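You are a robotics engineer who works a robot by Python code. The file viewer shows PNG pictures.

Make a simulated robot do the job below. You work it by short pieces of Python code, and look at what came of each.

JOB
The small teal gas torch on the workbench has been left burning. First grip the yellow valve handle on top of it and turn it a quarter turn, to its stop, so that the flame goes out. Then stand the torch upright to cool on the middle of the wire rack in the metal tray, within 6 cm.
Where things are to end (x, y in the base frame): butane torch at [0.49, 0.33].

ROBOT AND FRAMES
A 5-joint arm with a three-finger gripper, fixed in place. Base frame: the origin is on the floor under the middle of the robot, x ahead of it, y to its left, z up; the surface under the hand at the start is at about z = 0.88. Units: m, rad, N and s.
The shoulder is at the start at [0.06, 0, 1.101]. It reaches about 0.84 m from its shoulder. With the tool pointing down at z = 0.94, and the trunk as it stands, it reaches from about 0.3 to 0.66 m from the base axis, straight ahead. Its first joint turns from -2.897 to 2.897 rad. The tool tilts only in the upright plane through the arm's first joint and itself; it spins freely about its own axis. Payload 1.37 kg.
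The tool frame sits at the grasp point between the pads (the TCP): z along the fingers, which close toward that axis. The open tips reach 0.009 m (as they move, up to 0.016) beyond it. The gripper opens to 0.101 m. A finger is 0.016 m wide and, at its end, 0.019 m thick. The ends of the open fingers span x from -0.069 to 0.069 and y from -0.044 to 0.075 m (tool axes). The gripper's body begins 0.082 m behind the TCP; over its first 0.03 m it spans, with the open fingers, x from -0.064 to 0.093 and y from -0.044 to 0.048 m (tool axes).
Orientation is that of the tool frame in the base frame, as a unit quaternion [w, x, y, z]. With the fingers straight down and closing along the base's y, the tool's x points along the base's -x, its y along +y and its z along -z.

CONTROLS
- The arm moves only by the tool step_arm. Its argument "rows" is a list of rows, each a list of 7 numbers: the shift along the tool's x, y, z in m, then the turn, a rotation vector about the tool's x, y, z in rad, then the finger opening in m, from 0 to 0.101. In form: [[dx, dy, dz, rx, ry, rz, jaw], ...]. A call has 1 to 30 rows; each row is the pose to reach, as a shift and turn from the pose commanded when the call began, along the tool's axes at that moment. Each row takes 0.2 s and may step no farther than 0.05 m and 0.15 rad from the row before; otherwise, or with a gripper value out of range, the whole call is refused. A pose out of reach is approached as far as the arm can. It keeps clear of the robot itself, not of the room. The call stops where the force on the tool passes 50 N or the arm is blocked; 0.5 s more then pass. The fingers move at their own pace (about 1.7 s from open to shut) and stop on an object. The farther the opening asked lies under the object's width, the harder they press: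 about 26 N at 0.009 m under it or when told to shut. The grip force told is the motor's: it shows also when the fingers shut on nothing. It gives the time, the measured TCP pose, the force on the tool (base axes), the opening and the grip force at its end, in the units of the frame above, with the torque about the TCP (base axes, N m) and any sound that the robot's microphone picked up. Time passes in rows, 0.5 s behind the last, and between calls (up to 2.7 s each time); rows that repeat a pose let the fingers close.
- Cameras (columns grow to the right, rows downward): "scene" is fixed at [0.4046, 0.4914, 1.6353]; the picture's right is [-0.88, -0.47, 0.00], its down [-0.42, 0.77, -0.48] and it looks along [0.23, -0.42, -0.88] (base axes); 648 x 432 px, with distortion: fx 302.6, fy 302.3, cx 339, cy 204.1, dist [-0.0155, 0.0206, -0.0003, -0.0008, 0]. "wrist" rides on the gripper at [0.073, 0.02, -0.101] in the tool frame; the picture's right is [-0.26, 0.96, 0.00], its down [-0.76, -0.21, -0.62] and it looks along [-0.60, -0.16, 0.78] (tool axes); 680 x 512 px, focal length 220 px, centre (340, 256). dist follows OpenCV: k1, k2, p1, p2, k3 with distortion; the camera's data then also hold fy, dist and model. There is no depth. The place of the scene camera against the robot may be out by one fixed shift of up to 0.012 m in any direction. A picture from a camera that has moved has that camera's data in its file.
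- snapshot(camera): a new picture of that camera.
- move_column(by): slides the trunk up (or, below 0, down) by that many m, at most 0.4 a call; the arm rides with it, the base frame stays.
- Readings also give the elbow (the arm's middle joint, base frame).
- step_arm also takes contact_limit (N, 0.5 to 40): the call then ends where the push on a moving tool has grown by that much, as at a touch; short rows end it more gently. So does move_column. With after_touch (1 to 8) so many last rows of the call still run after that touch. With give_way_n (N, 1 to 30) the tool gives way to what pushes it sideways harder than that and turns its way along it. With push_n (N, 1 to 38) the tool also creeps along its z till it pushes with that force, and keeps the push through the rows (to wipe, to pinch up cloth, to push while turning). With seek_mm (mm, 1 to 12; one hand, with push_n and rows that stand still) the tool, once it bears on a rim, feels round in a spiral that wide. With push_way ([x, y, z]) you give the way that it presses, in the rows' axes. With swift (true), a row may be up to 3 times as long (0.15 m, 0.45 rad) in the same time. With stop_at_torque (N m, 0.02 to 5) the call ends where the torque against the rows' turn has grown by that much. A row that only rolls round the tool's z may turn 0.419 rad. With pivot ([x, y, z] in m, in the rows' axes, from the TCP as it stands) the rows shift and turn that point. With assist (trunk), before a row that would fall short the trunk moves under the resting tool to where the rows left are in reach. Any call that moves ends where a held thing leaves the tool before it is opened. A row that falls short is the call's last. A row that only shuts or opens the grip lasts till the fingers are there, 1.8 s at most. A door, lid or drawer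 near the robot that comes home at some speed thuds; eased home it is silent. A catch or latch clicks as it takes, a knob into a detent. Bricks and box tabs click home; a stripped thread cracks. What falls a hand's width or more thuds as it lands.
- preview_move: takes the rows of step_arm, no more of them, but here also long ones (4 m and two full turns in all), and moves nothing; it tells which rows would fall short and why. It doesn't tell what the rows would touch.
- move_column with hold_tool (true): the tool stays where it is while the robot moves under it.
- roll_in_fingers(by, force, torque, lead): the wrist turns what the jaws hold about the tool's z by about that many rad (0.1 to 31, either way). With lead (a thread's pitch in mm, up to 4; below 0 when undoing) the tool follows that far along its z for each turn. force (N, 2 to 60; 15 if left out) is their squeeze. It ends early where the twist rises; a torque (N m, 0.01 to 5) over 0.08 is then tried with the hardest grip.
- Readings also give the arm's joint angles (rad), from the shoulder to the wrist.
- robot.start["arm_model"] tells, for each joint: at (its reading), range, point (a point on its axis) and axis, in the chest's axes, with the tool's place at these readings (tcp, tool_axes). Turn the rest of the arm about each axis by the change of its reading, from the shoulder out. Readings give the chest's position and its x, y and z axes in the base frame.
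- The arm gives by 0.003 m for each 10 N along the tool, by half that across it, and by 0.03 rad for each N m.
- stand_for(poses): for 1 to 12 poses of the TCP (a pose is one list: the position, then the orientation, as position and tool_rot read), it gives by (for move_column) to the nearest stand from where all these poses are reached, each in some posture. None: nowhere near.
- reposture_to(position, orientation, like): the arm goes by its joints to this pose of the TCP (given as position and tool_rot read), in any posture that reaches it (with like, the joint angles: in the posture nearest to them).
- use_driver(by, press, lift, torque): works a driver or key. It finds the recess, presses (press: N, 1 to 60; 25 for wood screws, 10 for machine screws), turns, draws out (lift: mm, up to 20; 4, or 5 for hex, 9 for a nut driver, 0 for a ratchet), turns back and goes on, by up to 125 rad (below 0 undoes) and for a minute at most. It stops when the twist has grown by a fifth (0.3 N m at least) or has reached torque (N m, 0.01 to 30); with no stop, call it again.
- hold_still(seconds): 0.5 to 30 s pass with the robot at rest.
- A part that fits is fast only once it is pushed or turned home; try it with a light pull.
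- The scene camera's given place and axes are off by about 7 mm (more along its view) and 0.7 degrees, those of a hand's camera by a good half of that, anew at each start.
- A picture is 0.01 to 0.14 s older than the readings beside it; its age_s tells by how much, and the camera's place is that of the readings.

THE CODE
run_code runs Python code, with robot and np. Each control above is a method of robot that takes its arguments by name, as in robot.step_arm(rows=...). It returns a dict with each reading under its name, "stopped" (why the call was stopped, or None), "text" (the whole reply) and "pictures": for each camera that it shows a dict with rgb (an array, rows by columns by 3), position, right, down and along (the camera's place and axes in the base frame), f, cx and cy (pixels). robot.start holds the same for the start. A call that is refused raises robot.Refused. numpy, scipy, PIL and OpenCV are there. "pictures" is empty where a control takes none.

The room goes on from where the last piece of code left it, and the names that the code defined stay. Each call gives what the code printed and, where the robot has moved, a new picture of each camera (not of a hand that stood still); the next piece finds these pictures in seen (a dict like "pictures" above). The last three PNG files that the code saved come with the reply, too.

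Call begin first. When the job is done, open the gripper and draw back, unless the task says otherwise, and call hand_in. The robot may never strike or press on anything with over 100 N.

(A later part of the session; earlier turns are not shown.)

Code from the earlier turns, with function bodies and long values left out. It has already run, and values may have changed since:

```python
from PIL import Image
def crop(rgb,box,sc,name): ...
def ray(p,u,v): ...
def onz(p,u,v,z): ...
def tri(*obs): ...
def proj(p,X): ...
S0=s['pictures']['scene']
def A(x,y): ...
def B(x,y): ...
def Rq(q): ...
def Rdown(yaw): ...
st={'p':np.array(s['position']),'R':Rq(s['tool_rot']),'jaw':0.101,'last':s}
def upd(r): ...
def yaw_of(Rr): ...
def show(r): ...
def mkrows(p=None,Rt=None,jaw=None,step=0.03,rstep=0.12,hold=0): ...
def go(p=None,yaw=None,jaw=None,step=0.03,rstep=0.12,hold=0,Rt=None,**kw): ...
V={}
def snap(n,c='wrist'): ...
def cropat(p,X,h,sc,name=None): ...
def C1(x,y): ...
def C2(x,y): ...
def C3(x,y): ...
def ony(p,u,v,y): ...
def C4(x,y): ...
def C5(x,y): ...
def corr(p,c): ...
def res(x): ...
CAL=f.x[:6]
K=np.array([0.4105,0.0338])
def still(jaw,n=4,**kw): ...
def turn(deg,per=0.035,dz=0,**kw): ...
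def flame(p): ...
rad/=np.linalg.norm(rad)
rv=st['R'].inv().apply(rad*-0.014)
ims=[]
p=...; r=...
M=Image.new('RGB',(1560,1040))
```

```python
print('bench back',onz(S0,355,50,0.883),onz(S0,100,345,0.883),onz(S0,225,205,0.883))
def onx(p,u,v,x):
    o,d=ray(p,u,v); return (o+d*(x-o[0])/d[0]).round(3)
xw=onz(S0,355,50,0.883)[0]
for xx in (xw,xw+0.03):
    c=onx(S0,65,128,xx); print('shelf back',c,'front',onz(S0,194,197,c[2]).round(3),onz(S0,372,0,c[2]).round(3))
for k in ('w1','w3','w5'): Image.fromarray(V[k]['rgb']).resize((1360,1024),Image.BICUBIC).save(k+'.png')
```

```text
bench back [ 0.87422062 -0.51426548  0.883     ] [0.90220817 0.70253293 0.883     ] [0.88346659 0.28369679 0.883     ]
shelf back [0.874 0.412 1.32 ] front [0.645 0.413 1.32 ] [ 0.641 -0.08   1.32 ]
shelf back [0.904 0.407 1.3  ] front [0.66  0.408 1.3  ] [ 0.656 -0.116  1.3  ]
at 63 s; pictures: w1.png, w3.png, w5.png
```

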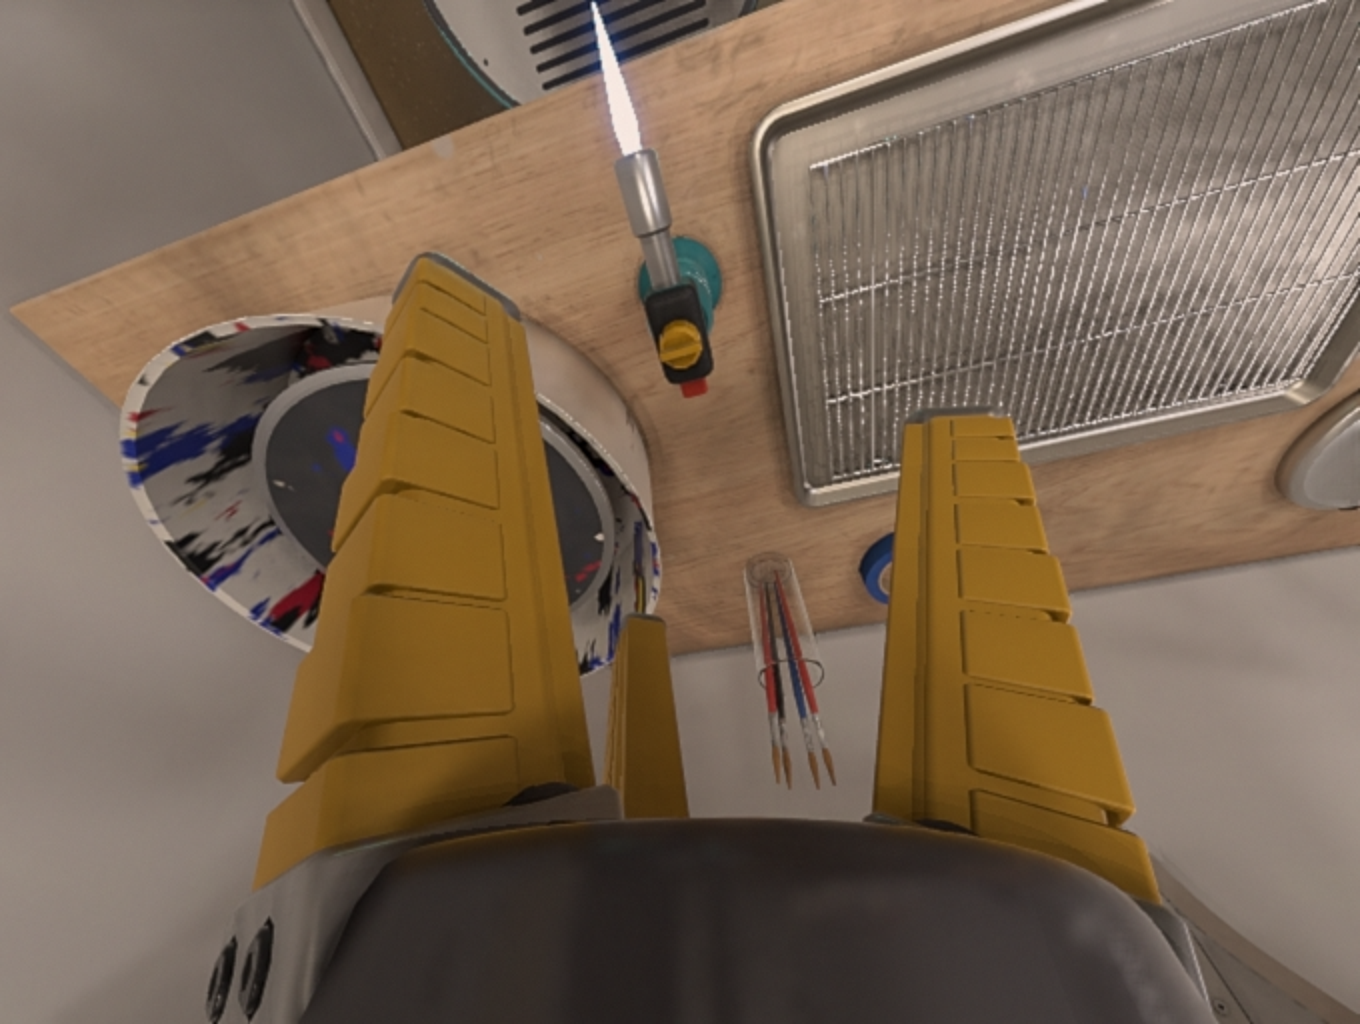

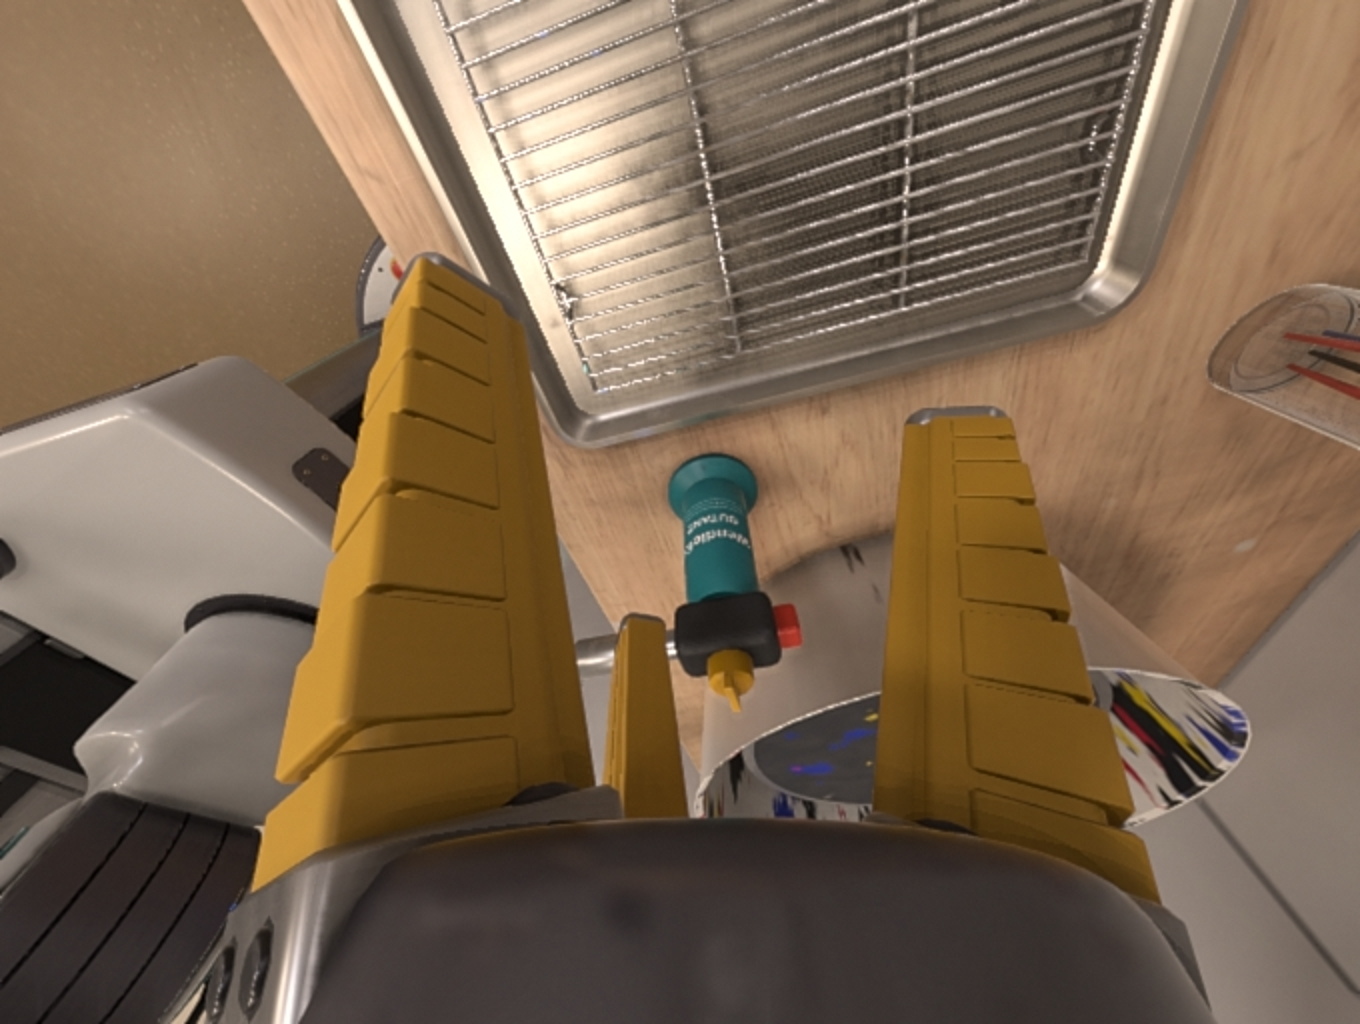

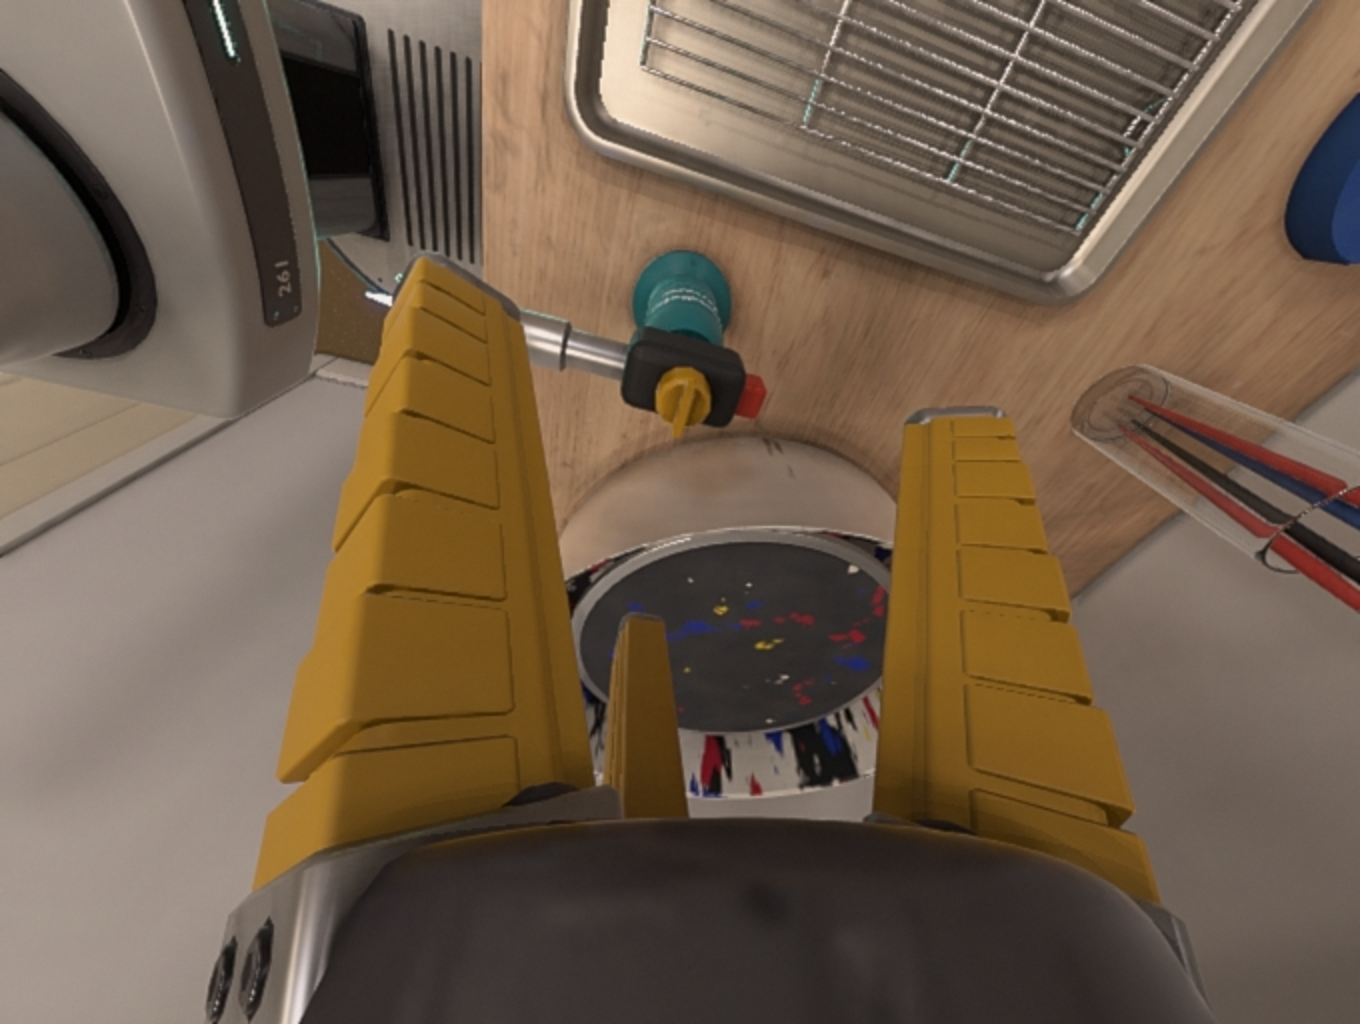

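```python
def O(k,x,y): return (corr(V[k],CAL),x/2-.5,y/2-.5)
print(tri(O('w1',811,167),O('w3',597,391),O('w5',643,66)))
print(tri(O('w1',820,301),O('w3',738,352),O('w5',805,127)))
print(tri(O('w1',829,402),O('w3',902,309),O('w5',950,181)))
print(tri(O('w1',835,479),O('w3',1087,261),O('w5',1077,231)))
def rel(d,n,hold=3,**kw):
    d=st['R'].inv().apply(d)
    rows=[[*map(float,d*(i+1)/n),0,0,0,st['jaw']] for i in range(n)]; rows+=[rows[-1]]*hold
    r=robot.step_arm(rows=rows,**kw);upd(r);show(r);print('   mean',r.get('mean force'));return r
r=rel([0,0,0.005],5)
r=rel([0,0,0.008],5)
p0=snap('l0');r=robot.hold_still(seconds=2);print(r['text']);p=snap('l1')
M=Image.new('RGB',(1560,520))
for i,pp in enumerate((V['wt'],p0,p)): M.paste(Image.fromarray(pp['rgb']).crop((275,120,425,270)).resize((520,520),Image.BICUBIC),(520*i,0))
M.save('a.png')
```

```text
(array([0.3628, 0.136 , 0.905 ]), [0.0013, 0.0013, 0.0002])
(array([0.4468, 0.1363, 0.9051]), [0.0007, 0.0005, 0.0003])
(array([0.5312, 0.1369, 0.9086]), [0.0004, 0.0009, 0.0008])
(array([0.6143, 0.1368, 0.9109]), [0.0008, 0.0013, 0.0018])
{'time': 64.8, 'position': [0.4098, 0.0337, 1.0417], 'tool_rot': [0.0, 0.978, 0.21, -0.002], 'ft_force': [-0.6, -0.5, -2.0], 'wrist_torque': [0.01, -0.02, -0.01], 'grip_width': 0.0126, 'grip_force': 25.0, 'stopped': None} yaw -155.8
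   mean [-0.2, 0.2, -2.16]
{'time': 66.5, 'position': [0.4107, 0.0344, 1.0491], 'tool_rot': [0.0, 0.978, 0.21, -0.002], 'ft_force': [0.7, 0.7, -1.8], 'wrist_torque': [0.01, 0.03, 0.0], 'grip_width': 0.0126, 'grip_force': 24.7, 'stopped': None} yaw -155.8
   mean [-0.21, 0.28, -1.62]
time: 68.5
position: [0.4106, 0.0344, 1.049]
tool_rot: [0.0, 0.978, 0.21, -0.002]
ft_force: [-0.3, -0.2, -3.1]
mean force: [-0.06, -0.05, -1.88]
wrist_torque: [-0.03, -0.02, -0.04]
grip_width: 0.0126
grip_force: 24.3
joint angles: [-0.093, 0.269, 0.0, 1.96, 0.0, 0.916, 2.812]
elbow: [0.1809, 0.0119, 1.417]
trunk travel left (down, up): [-0.5, 0.09]
chest position: [-0.0008, 0.0014, 1.1005]
chest axes: [[1.0, 0.0, 0.0001], [0.0, 1.0, -0.0008], [-0.0001, 0.0008, 1.0]]
at 69 s; pictures: scene, wrist, a.png
```

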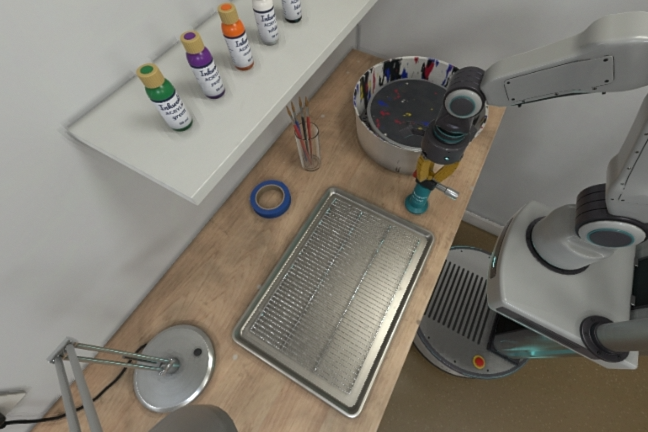

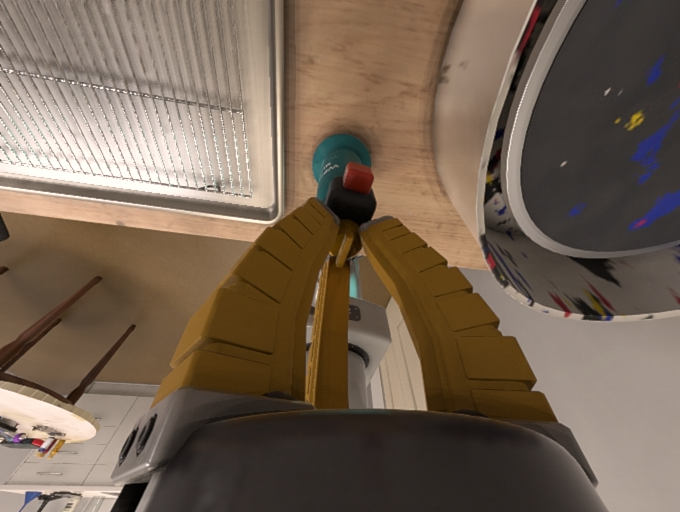

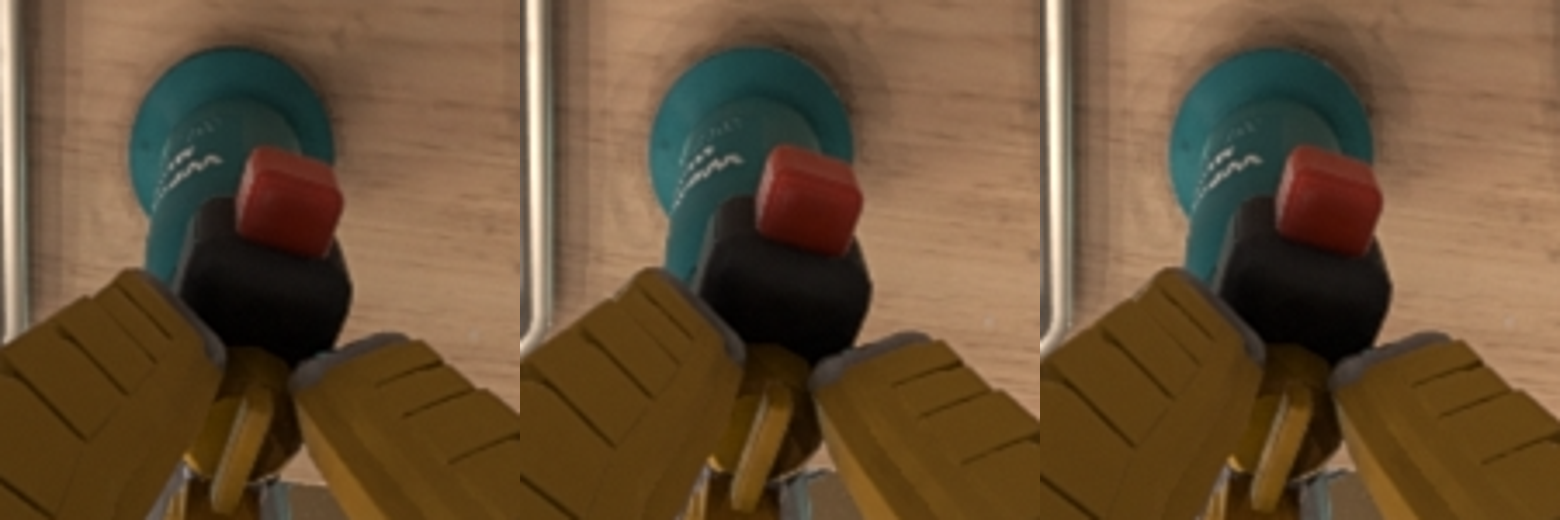

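```python
r=rel([0,0,1.096-st['p'][2]],12,hold=2)
def carry(p,dyaw,n=27):
    d=st['R'].inv().apply(np.array(p)-st['p']); rows=[]
    for i in range(n):
        t=(i+1)/n; w=t*t*(3-2*t)
        rows.append([*map(float,d*w),0,0,float(-np.radians(dyaw)*w),st['jaw']])
    rows+=[rows[-1]]*3
    print(robot.preview_move(rows=rows)['text'])
    r=robot.step_arm(rows=rows);upd(r);show(r);print(r['text']);return r
r=carry([0.45,0.18,1.096],19,22)
ok=r['stopped'] is None and r['grip_width']>0.011 and r['mean force'][2]<-1.2
if ok: r=carry([0.489,0.33,1.096],14,22)
p=snap('l2')
```

```text
{'time': 71.4, 'position': [0.4106, 0.0331, 1.0951], 'tool_rot': [0.0, 0.978, 0.21, -0.002], 'ft_force': [0.9, 0.2, -2.4], 'wrist_torque': [0.01, 0.01, -0.02], 'grip_width': 0.0126, 'grip_force': 24.6, 'stopped': None} yaw -155.8
   mean [0.02, 0.25, -1.94]
every row is in reach
{'time': 76.5, 'position': [0.4517, 0.1792, 1.0967], 'tool_rot': [0.001, 0.931, 0.366, -0.001], 'ft_force': [0.9, 0.0, -1.6], 'wrist_torque': [0.01, -0.04, -0.02], 'grip_width': 0.0126, 'grip_force': 24.6, 'stopped': None} yaw -137.1
time: 76.5
position: [0.4517, 0.1792, 1.0967]
tool_rot: [0.001, 0.931, 0.366, -0.001]
ft_force: [0.9, 0.0, -1.6]
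mean force: [0.0, 0.39, -2.11]
wrist_torque: [0.01, -0.04, -0.02]
grip_width: 0.0126
grip_force: 24.6
joint angles: [-0.431, 0.426, 0.0, 1.515, 0.0, 1.201, 2.822]
elbow: [0.2188, 0.0706, 1.3947]
joints allow a turn about the tool's z of: [0.175, -5.76]
trunk travel left (down, up): [-0.5, 0.09]
chest position: [-0.0006, 0.0018, 1.1005]
chest axes: [[1.0, 0.0, 0.0], [0.0, 1.0, -0.0012], [0.0, 0.0012, 1.0]]
every row is in reach
{'time': 82.4, 'position': [0.4873, 0.3318, 1.0976], 'tool_rot': [0.002, 0.878, 0.478, -0.003], 'ft_force': [0.0, -0.4, -2.1], 'wrist_torque': [0.03, -0.01, 0.02], 'grip_width': 0.0126, 'grip_force': 24.8, 'stopped': None} yaw -122.9
time: 82.4
position: [0.4873, 0.3318, 1.0976]
tool_rot: [0.002, 0.878, 0.478, -0.003]
ft_force: [0.0, -0.4, -2.1]
mean force: [-0.04, 0.0, -1.85]
wrist_torque: [0.03, -0.01, 0.02]
grip_width: 0.0126
grip_force: 24.8
joint angles: [-0.658, 0.846, 0.0, 0.724, 0.0, 1.573, 2.801]
elbow: [0.2807, 0.171, 1.2959]
joints allow a turn about the tool's z of: [0.175, -5.76]
trunk travel left (down, up): [-0.5, 0.09]
chest position: [0.0002, 0.0011, 1.1003]
chest axes: [[1.0, 0.0, -0.0001], [0.0, 1.0, -0.0017], [0.0001, 0.0017, 1.0]]
at 82 s; pictures: scene, wrist
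```

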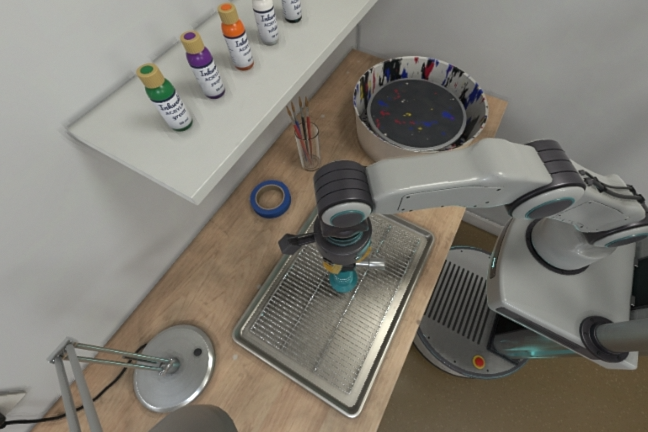

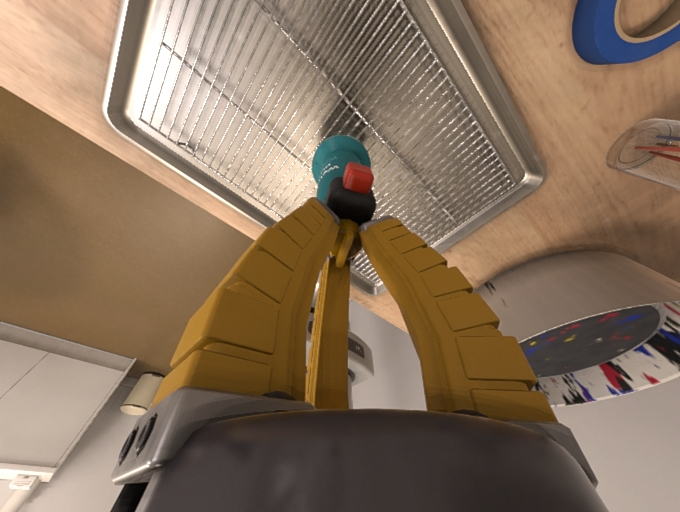

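```python
r=rel([0.002,-0.001,1.078-st['p'][2]],6,hold=2,contact_limit=3)
if not r['stopped']:
    r=rel([0,0,-0.026],24,hold=2,contact_limit=3)
r=robot.hold_still(seconds=1);upd(r);print(r['text'])
p=snap('l3');q=snap('sl3','scene')
crop(p['rgb'],(265,110,425,280),5,'a.png');cropat(q,[0.49,0.33,0.97],60,7,'b.png')
```

```text
{'time': 84.1, 'position': [0.4897, 0.3293, 1.0761], 'tool_rot': [0.002, 0.878, 0.478, -0.003], 'ft_force': [0.1, 0.3, -1.7], 'wrist_torque': [0.02, 0.0, 0.02], 'grip_width': 0.0126, 'grip_force': 24.9, 'stopped': None} yaw -122.9
   mean [0.6, 0.26, -2.16]
{'time': 87.7, 'position': [0.4884, 0.3299, 1.0631], 'tool_rot': [0.002, 0.878, 0.478, -0.003], 'ft_force': [-0.2, 1.1, -1.0], 'wrist_torque': [0.04, -0.04, 0.02], 'grip_width': 0.0127, 'grip_force': 25.1, 'stopped': "stopped in row 15: the force on the tool changed by as much as was asked; the commanded pose now lies on the row's line, as far along as the tool got"} yaw -122.9
   mean None
time: 88.7
position: [0.4884, 0.3299, 1.0631]
tool_rot: [0.002, 0.878, 0.478, -0.003]
ft_force: [-0.2, -0.2, -1.2]
mean force: [0.04, 0.03, -1.34]
wrist_torque: [0.01, -0.04, 0.0]
grip_width: 0.0127
grip_force: 25.1
joint angles: [-0.653, 0.841, 0.0, 0.866, 0.0, 1.438, 2.796]
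elbow: [0.279, 0.1678, 1.2993]
trunk travel left (down, up): [-0.5, 0.09]
chest position: [0.0003, 0.001, 1.1003]
chest axes: [[1.0, 0.0, -0.0002], [0.0, 1.0, -0.0017], [0.0002, 0.0017, 1.0]]
box (np.int64(279), np.int64(216), np.int64(399), np.int64(336)) sc 7
at 89 s; pictures: scene, wrist, a.png, b.png
```

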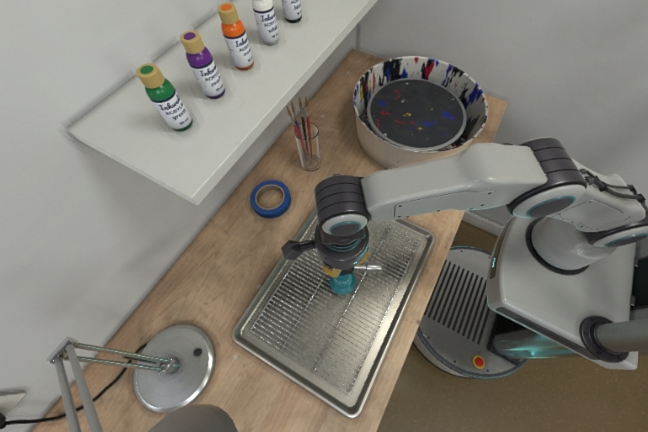

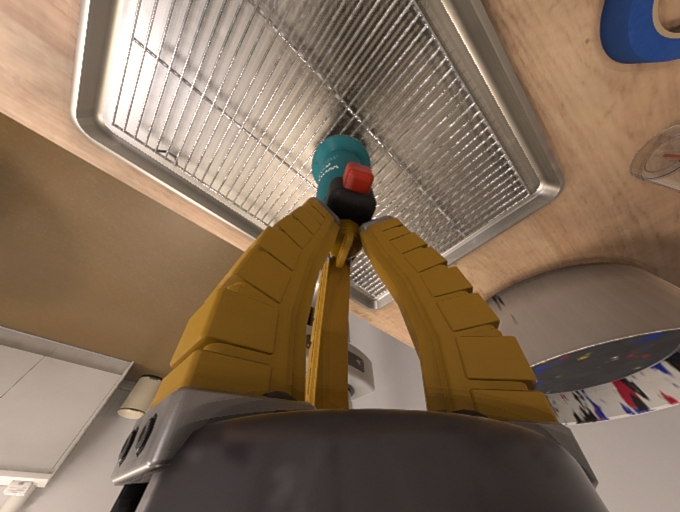

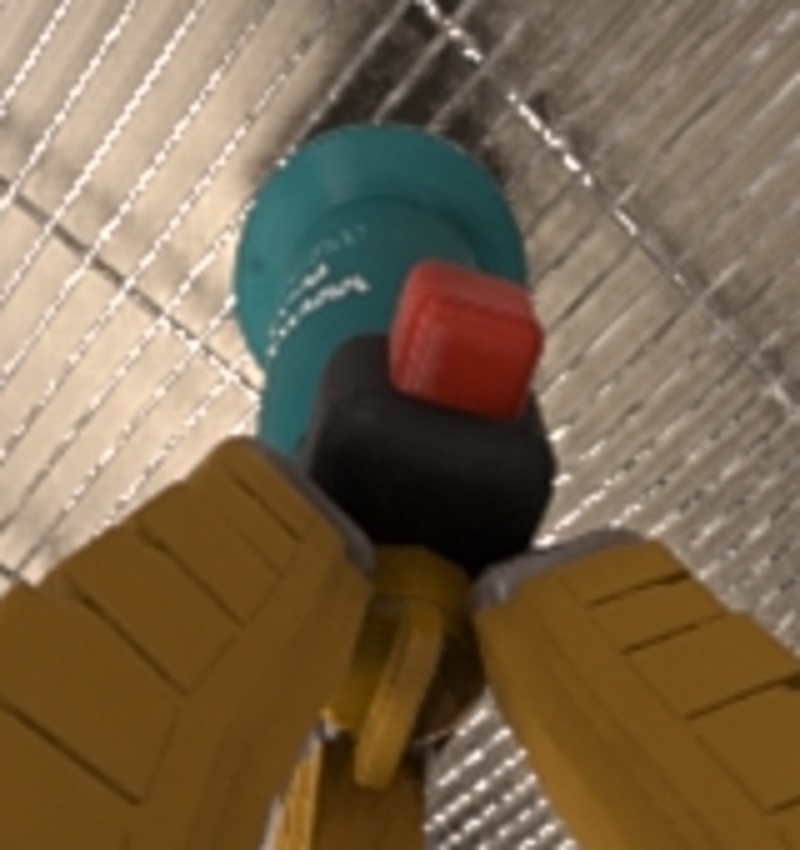

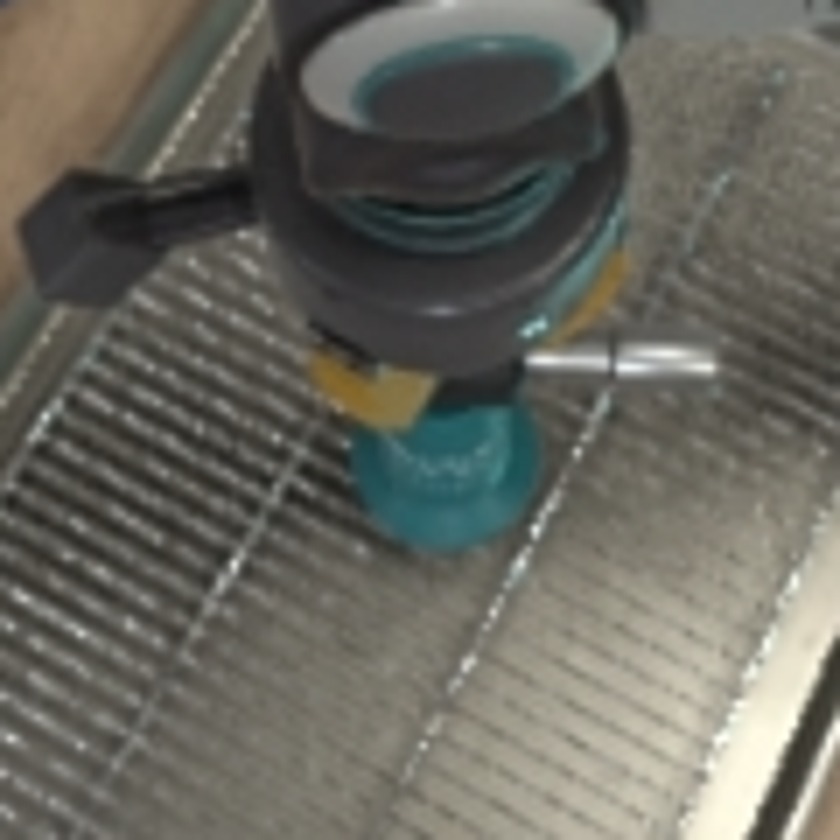

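```python
r=rel([0,0,-0.001],2,hold=4)
if r['mean force'][2]<-0.5: r=rel([0,0,-0.0008],2,hold=4)
r=still(0.016,3); r=still(0.026,3); r=still(0.040,4)
p=snap('l4');crop(p['rgb'],(265,110,425,280),5,'a.png')
```

```text
{'time': 89.9, 'position': [0.4884, 0.3299, 1.0631], 'tool_rot': [0.002, 0.878, 0.478, -0.003], 'ft_force': [0.0, -0.2, -1.3], 'wrist_torque': [-0.01, -0.03, -0.02], 'grip_width': 0.0127, 'grip_force': 24.4, 'stopped': None} yaw -122.9
   mean [-0.07, 0.03, -1.31]
{'time': 91.2, 'position': [0.4869, 0.3301, 1.063], 'tool_rot': [0.002, 0.878, 0.478, -0.003], 'ft_force': [-0.9, -0.3, 1.2], 'wrist_torque': [0.02, -0.03, -0.01], 'grip_width': 0.0133, 'grip_force': 25.7, 'stopped': None} yaw -122.9
   mean [-0.17, -0.21, 1.13]
{'time': 92.7, 'position': [0.4901, 0.3306, 1.0609], 'tool_rot': [0.001, 0.878, 0.479, -0.003], 'ft_force': [-0.9, 0.6, -0.7], 'wrist_torque': [-0.01, 0.02, 0.0], 'grip_width': 0.017, 'grip_force': 10.1, 'stopped': None} yaw -122.8
   mean [-0.3, 0.05, 0.38]
{'time': 94.0, 'position': [0.4883, 0.3302, 1.0613], 'tool_rot': [0.001, 0.878, 0.479, -0.003], 'ft_force': [-0.5, -0.5, -0.7], 'wrist_torque': [-0.02, 0.0, 0.0], 'grip_width': 0.0248, 'grip_force': 3.6, 'stopped': None} yaw -122.8
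   mean [-0.23, -0.05, -0.08]
{'time': 95.6, 'position': [0.4898, 0.3309, 1.0609], 'tool_rot': [0.001, 0.878, 0.479, -0.003], 'ft_force': [0.0, 0.4, -0.5], 'wrist_torque': [-0.02, -0.02, 0.0], 'grip_width': 0.0392, 'grip_force': 3.7, 'stopped': None} yaw -122.8
   mean [-0.22, 0.02, -0.06]
at 96 s; pictures: scene, wrist, a.png
```

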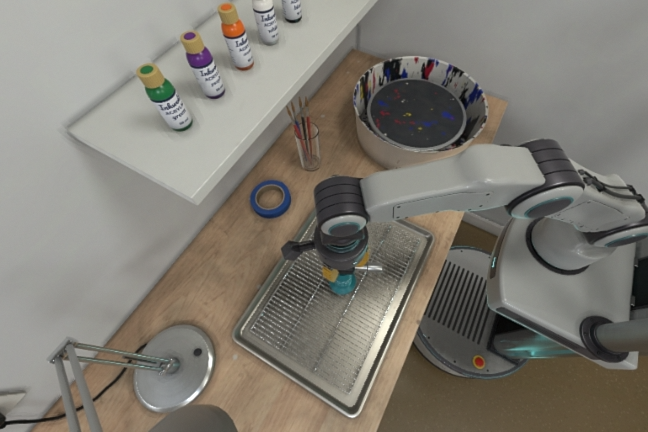

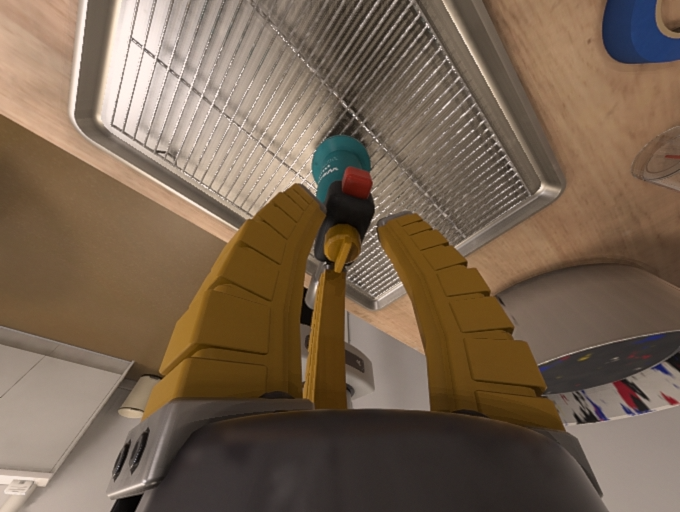

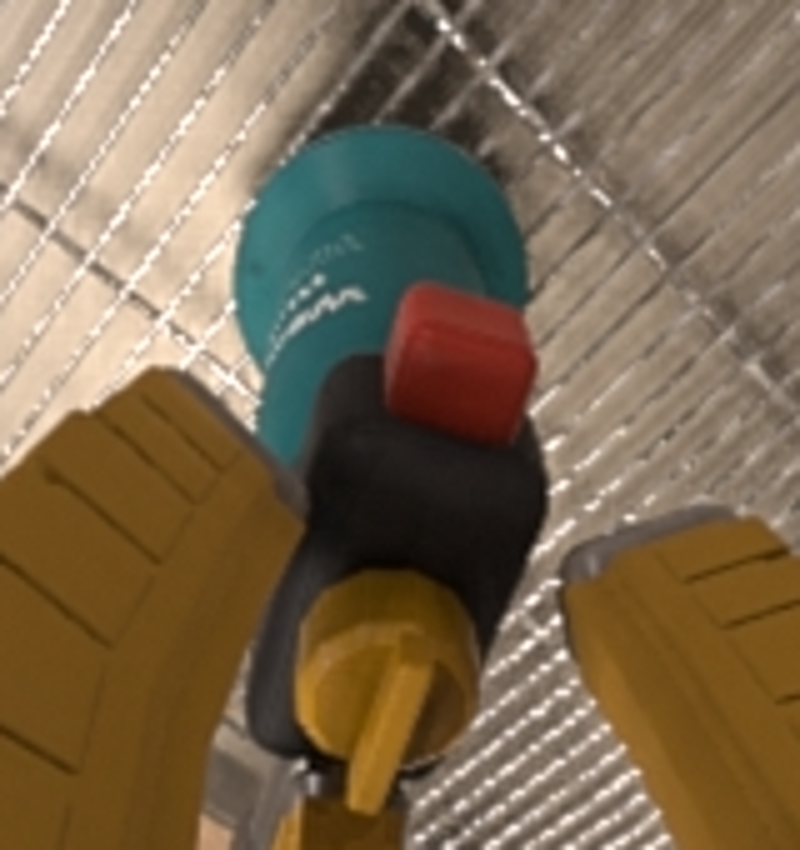

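```python
r=rel([0,0,0.045],12,hold=2)
r=still(0.101,3)
p=snap('f1');cropat(p,[0.489,0.33,1.04],60,8,'a.png')
```

```text
{'time': 98.5, 'position': [0.4896, 0.3301, 1.106], 'tool_rot': [0.001, 0.878, 0.479, -0.003], 'ft_force': [1.2, -0.1, 0.7], 'wrist_torque': [-0.01, 0.0, -0.02], 'grip_width': 0.0392, 'grip_force': 3.2, 'stopped': None} yaw -122.8
   mean [0.0, 0.02, 0.23]
{'time': 100.1, 'position': [0.4898, 0.33, 1.1061], 'tool_rot': [0.001, 0.878, 0.479, -0.003], 'ft_force': [-0.4, -0.1, 0.1], 'wrist_torque': [0.02, 0.0, 0.0], 'grip_width': 0.0984, 'grip_force': 0.1, 'stopped': None} yaw -122.8
   mean [0.06, 0.11, -0.43]
box (np.int64(280), np.int64(141), np.int64(400), np.int64(261)) sc 8
at 100 s; pictures: scene, wrist, a.png
```

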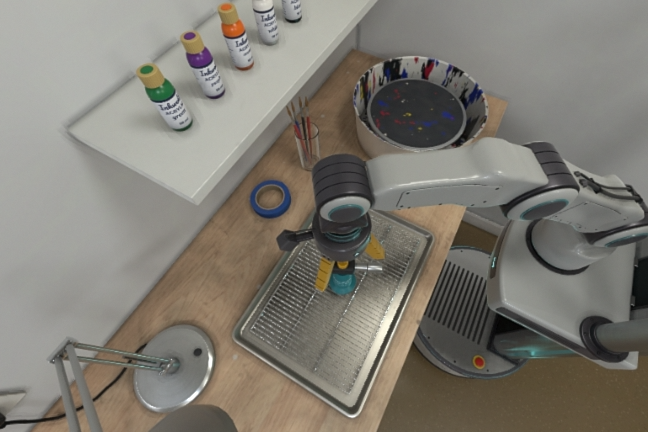

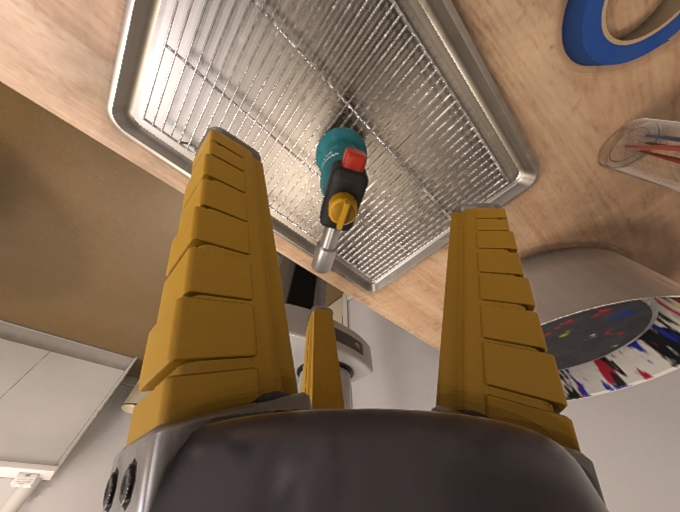

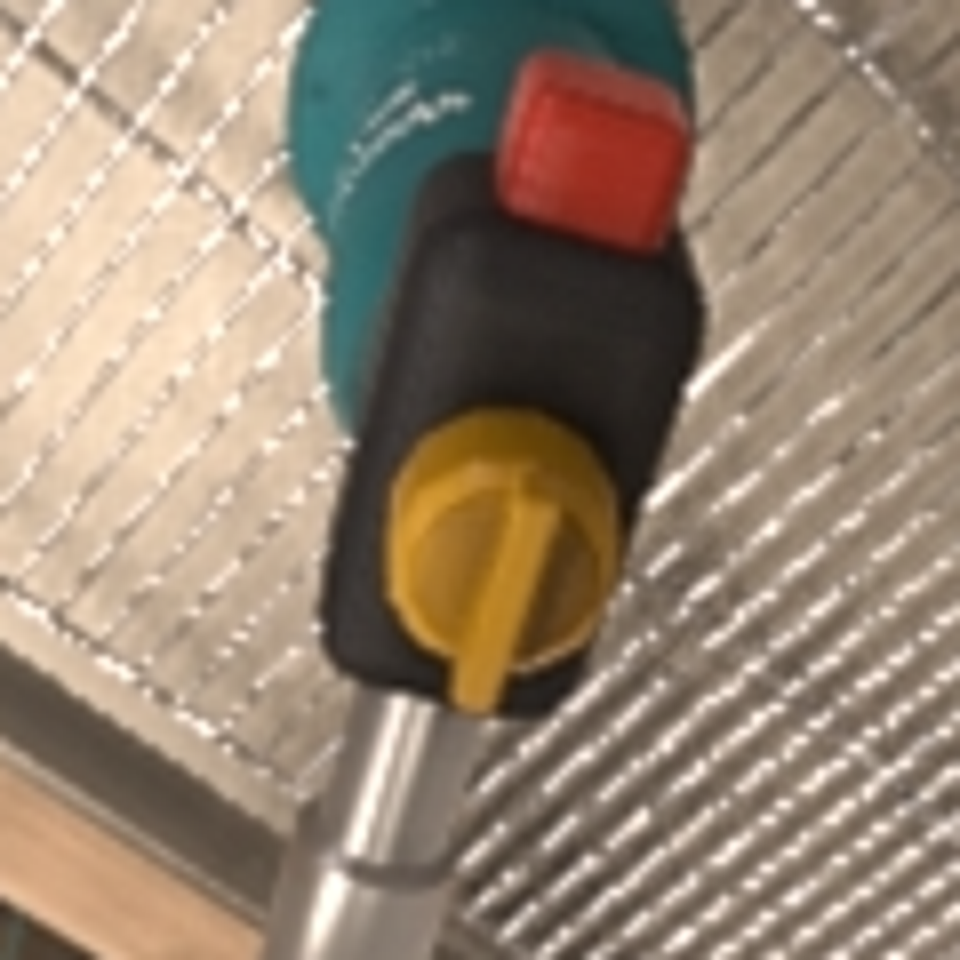

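```python
pc=corr(V['f1'],CAL)
def F(x,y,z): return onz(pc,280+x/8-.5,141+y/8-.5,z)
a,b=F(541,506,1.069),F(470,712,1.069); print('fin',np.degrees(np.arctan2(*(b-a)[1::-1]))%360,(a+b)/2)
c=F(504,570,1.0605);t=onz(pc,321.5,269,1.035);print('knob',c,'nozzle',np.degrees(np.arctan2(*(t-c)[1::-1]))%360)
a,b=F(405,290,1.046),F(328,600,1.046);print('edge',np.degrees(np.arctan2(*(b-a)[1::-1]))%360)
a,b=F(700,340,1.046),F(598,640,1.046);print('edge',np.degrees(np.arctan2(*(b-a)[1::-1]))%360)
r=rel([-0.01,-0.01,0.025],4,hold=1)
r=carry([0.42,0.08,1.20],-25,20)
robot.hold_still(seconds=3)
q=snap('fs','scene');p=snap('fw')
cropat(q,[0.49,0.33,0.97],60,7,'a.png')
M=Image.new('RGB',(1296,432));M.paste(Image.fromarray(S0['rgb']),(0,0));M.paste(Image.fromarray(q['rgb']),(648,0));M.save('b.png')
```

```text
fin 205.27643596819624 [0.48863785 0.33031348 1.069     ]
knob [0.48857018 0.33010319 1.0605    ] nozzle 207.0710052361768
edge 206.43075547276786
edge 207.45118204443185
{'time': 101.5, 'position': [0.4789, 0.3212, 1.1301], 'tool_rot': [0.001, 0.878, 0.479, -0.003], 'ft_force': [-0.5, 0.5, -0.4], 'wrist_torque': [-0.01, 0.0, 0.02], 'grip_width': 0.0984, 'grip_force': 0.1, 'stopped': None} yaw -122.8
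   mean None
every row is in reach
{'time': 106.7, 'position': [0.42, 0.0793, 1.2011], 'tool_rot': [0.0, 0.961, 0.277, 0.0], 'ft_force': [0.0, 0.1, 0.2], 'wrist_torque': [-0.04, -0.01, -0.01], 'grip_width': 0.0984, 'grip_force': 0.1, 'stopped': None} yaw -147.8
time: 106.7
position: [0.42, 0.0793, 1.2011]
tool_rot: [0.0, 0.961, 0.277, 0.0]
ft_force: [0.0, 0.1, 0.2]
mean force: [-0.12, 0.1, -0.06]
wrist_torque: [-0.04, -0.01, -0.01]
grip_width: 0.0984
grip_force: 0.1
joint angles: [-0.213, 0.206, 0.0, 1.456, 0.0, 1.482, 2.793]
elbow: [0.1597, 0.0222, 1.4256]
joints allow a turn about the tool's z of: [0.175, -5.76]
trunk travel left (down, up): [-0.5, 0.09]
chest position: [-0.0008, 0.0013, 1.1011]
chest axes: [[1.0, 0.0, 0.0002], [0.0, 1.0, -0.0009], [-0.0002, 0.0009, 1.0]]
box (np.int64(279), np.int64(216), np.int64(399), np.int64(336)) sc 7
at 110 s; pictures: scene, wrist, a.png, b.png
```

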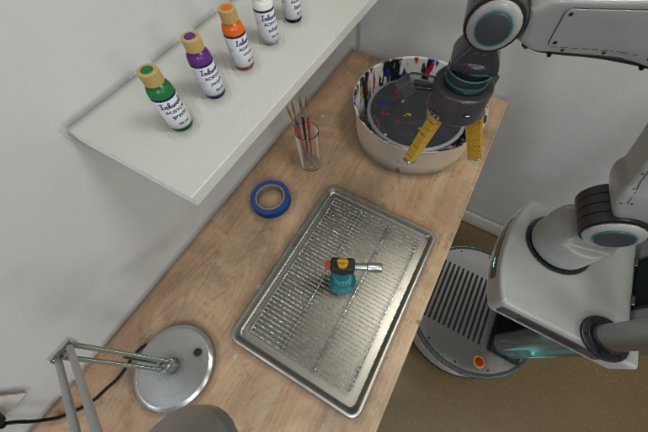

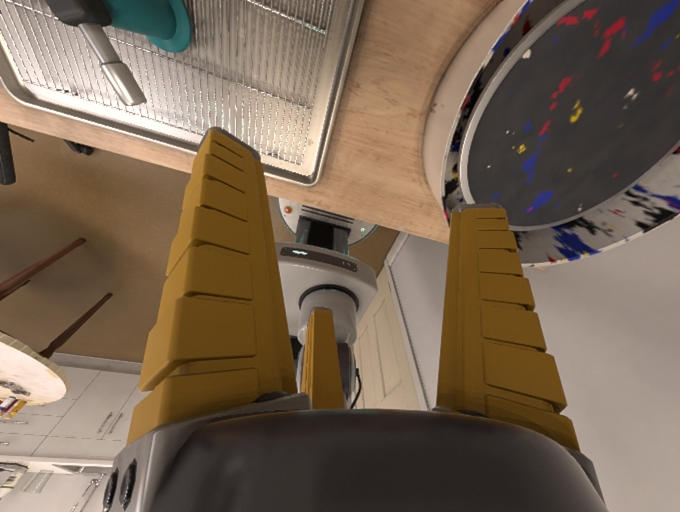

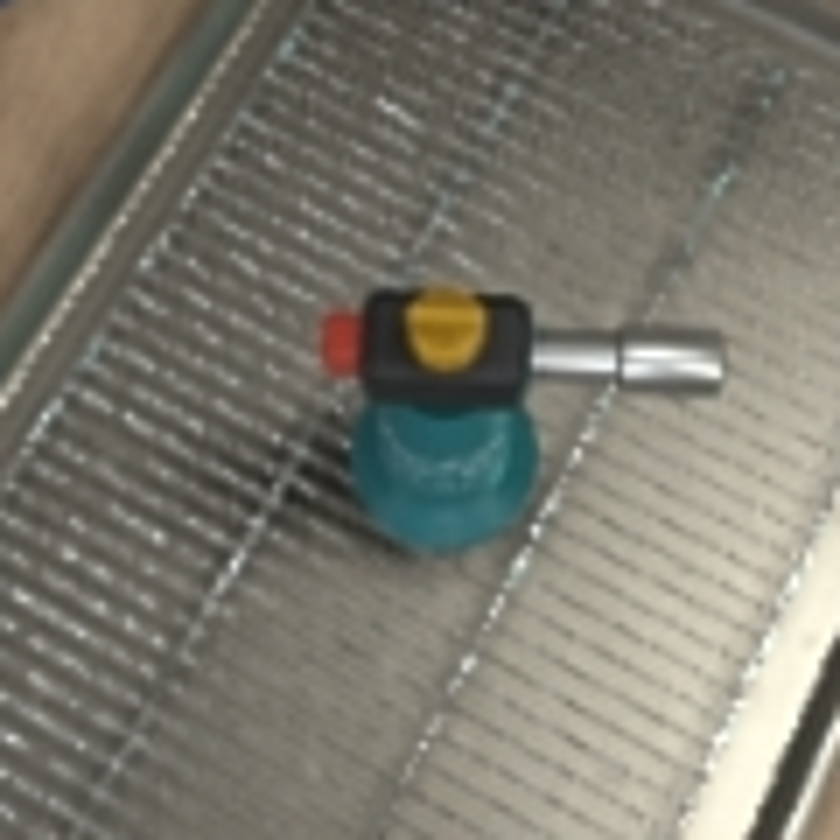

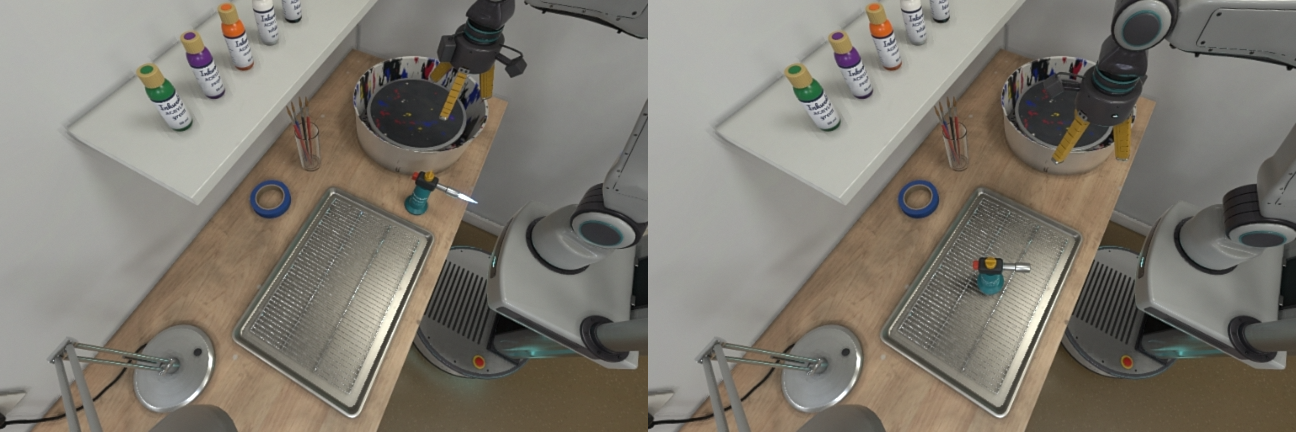

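Request:
hand_in()

```text
Handed in.
```

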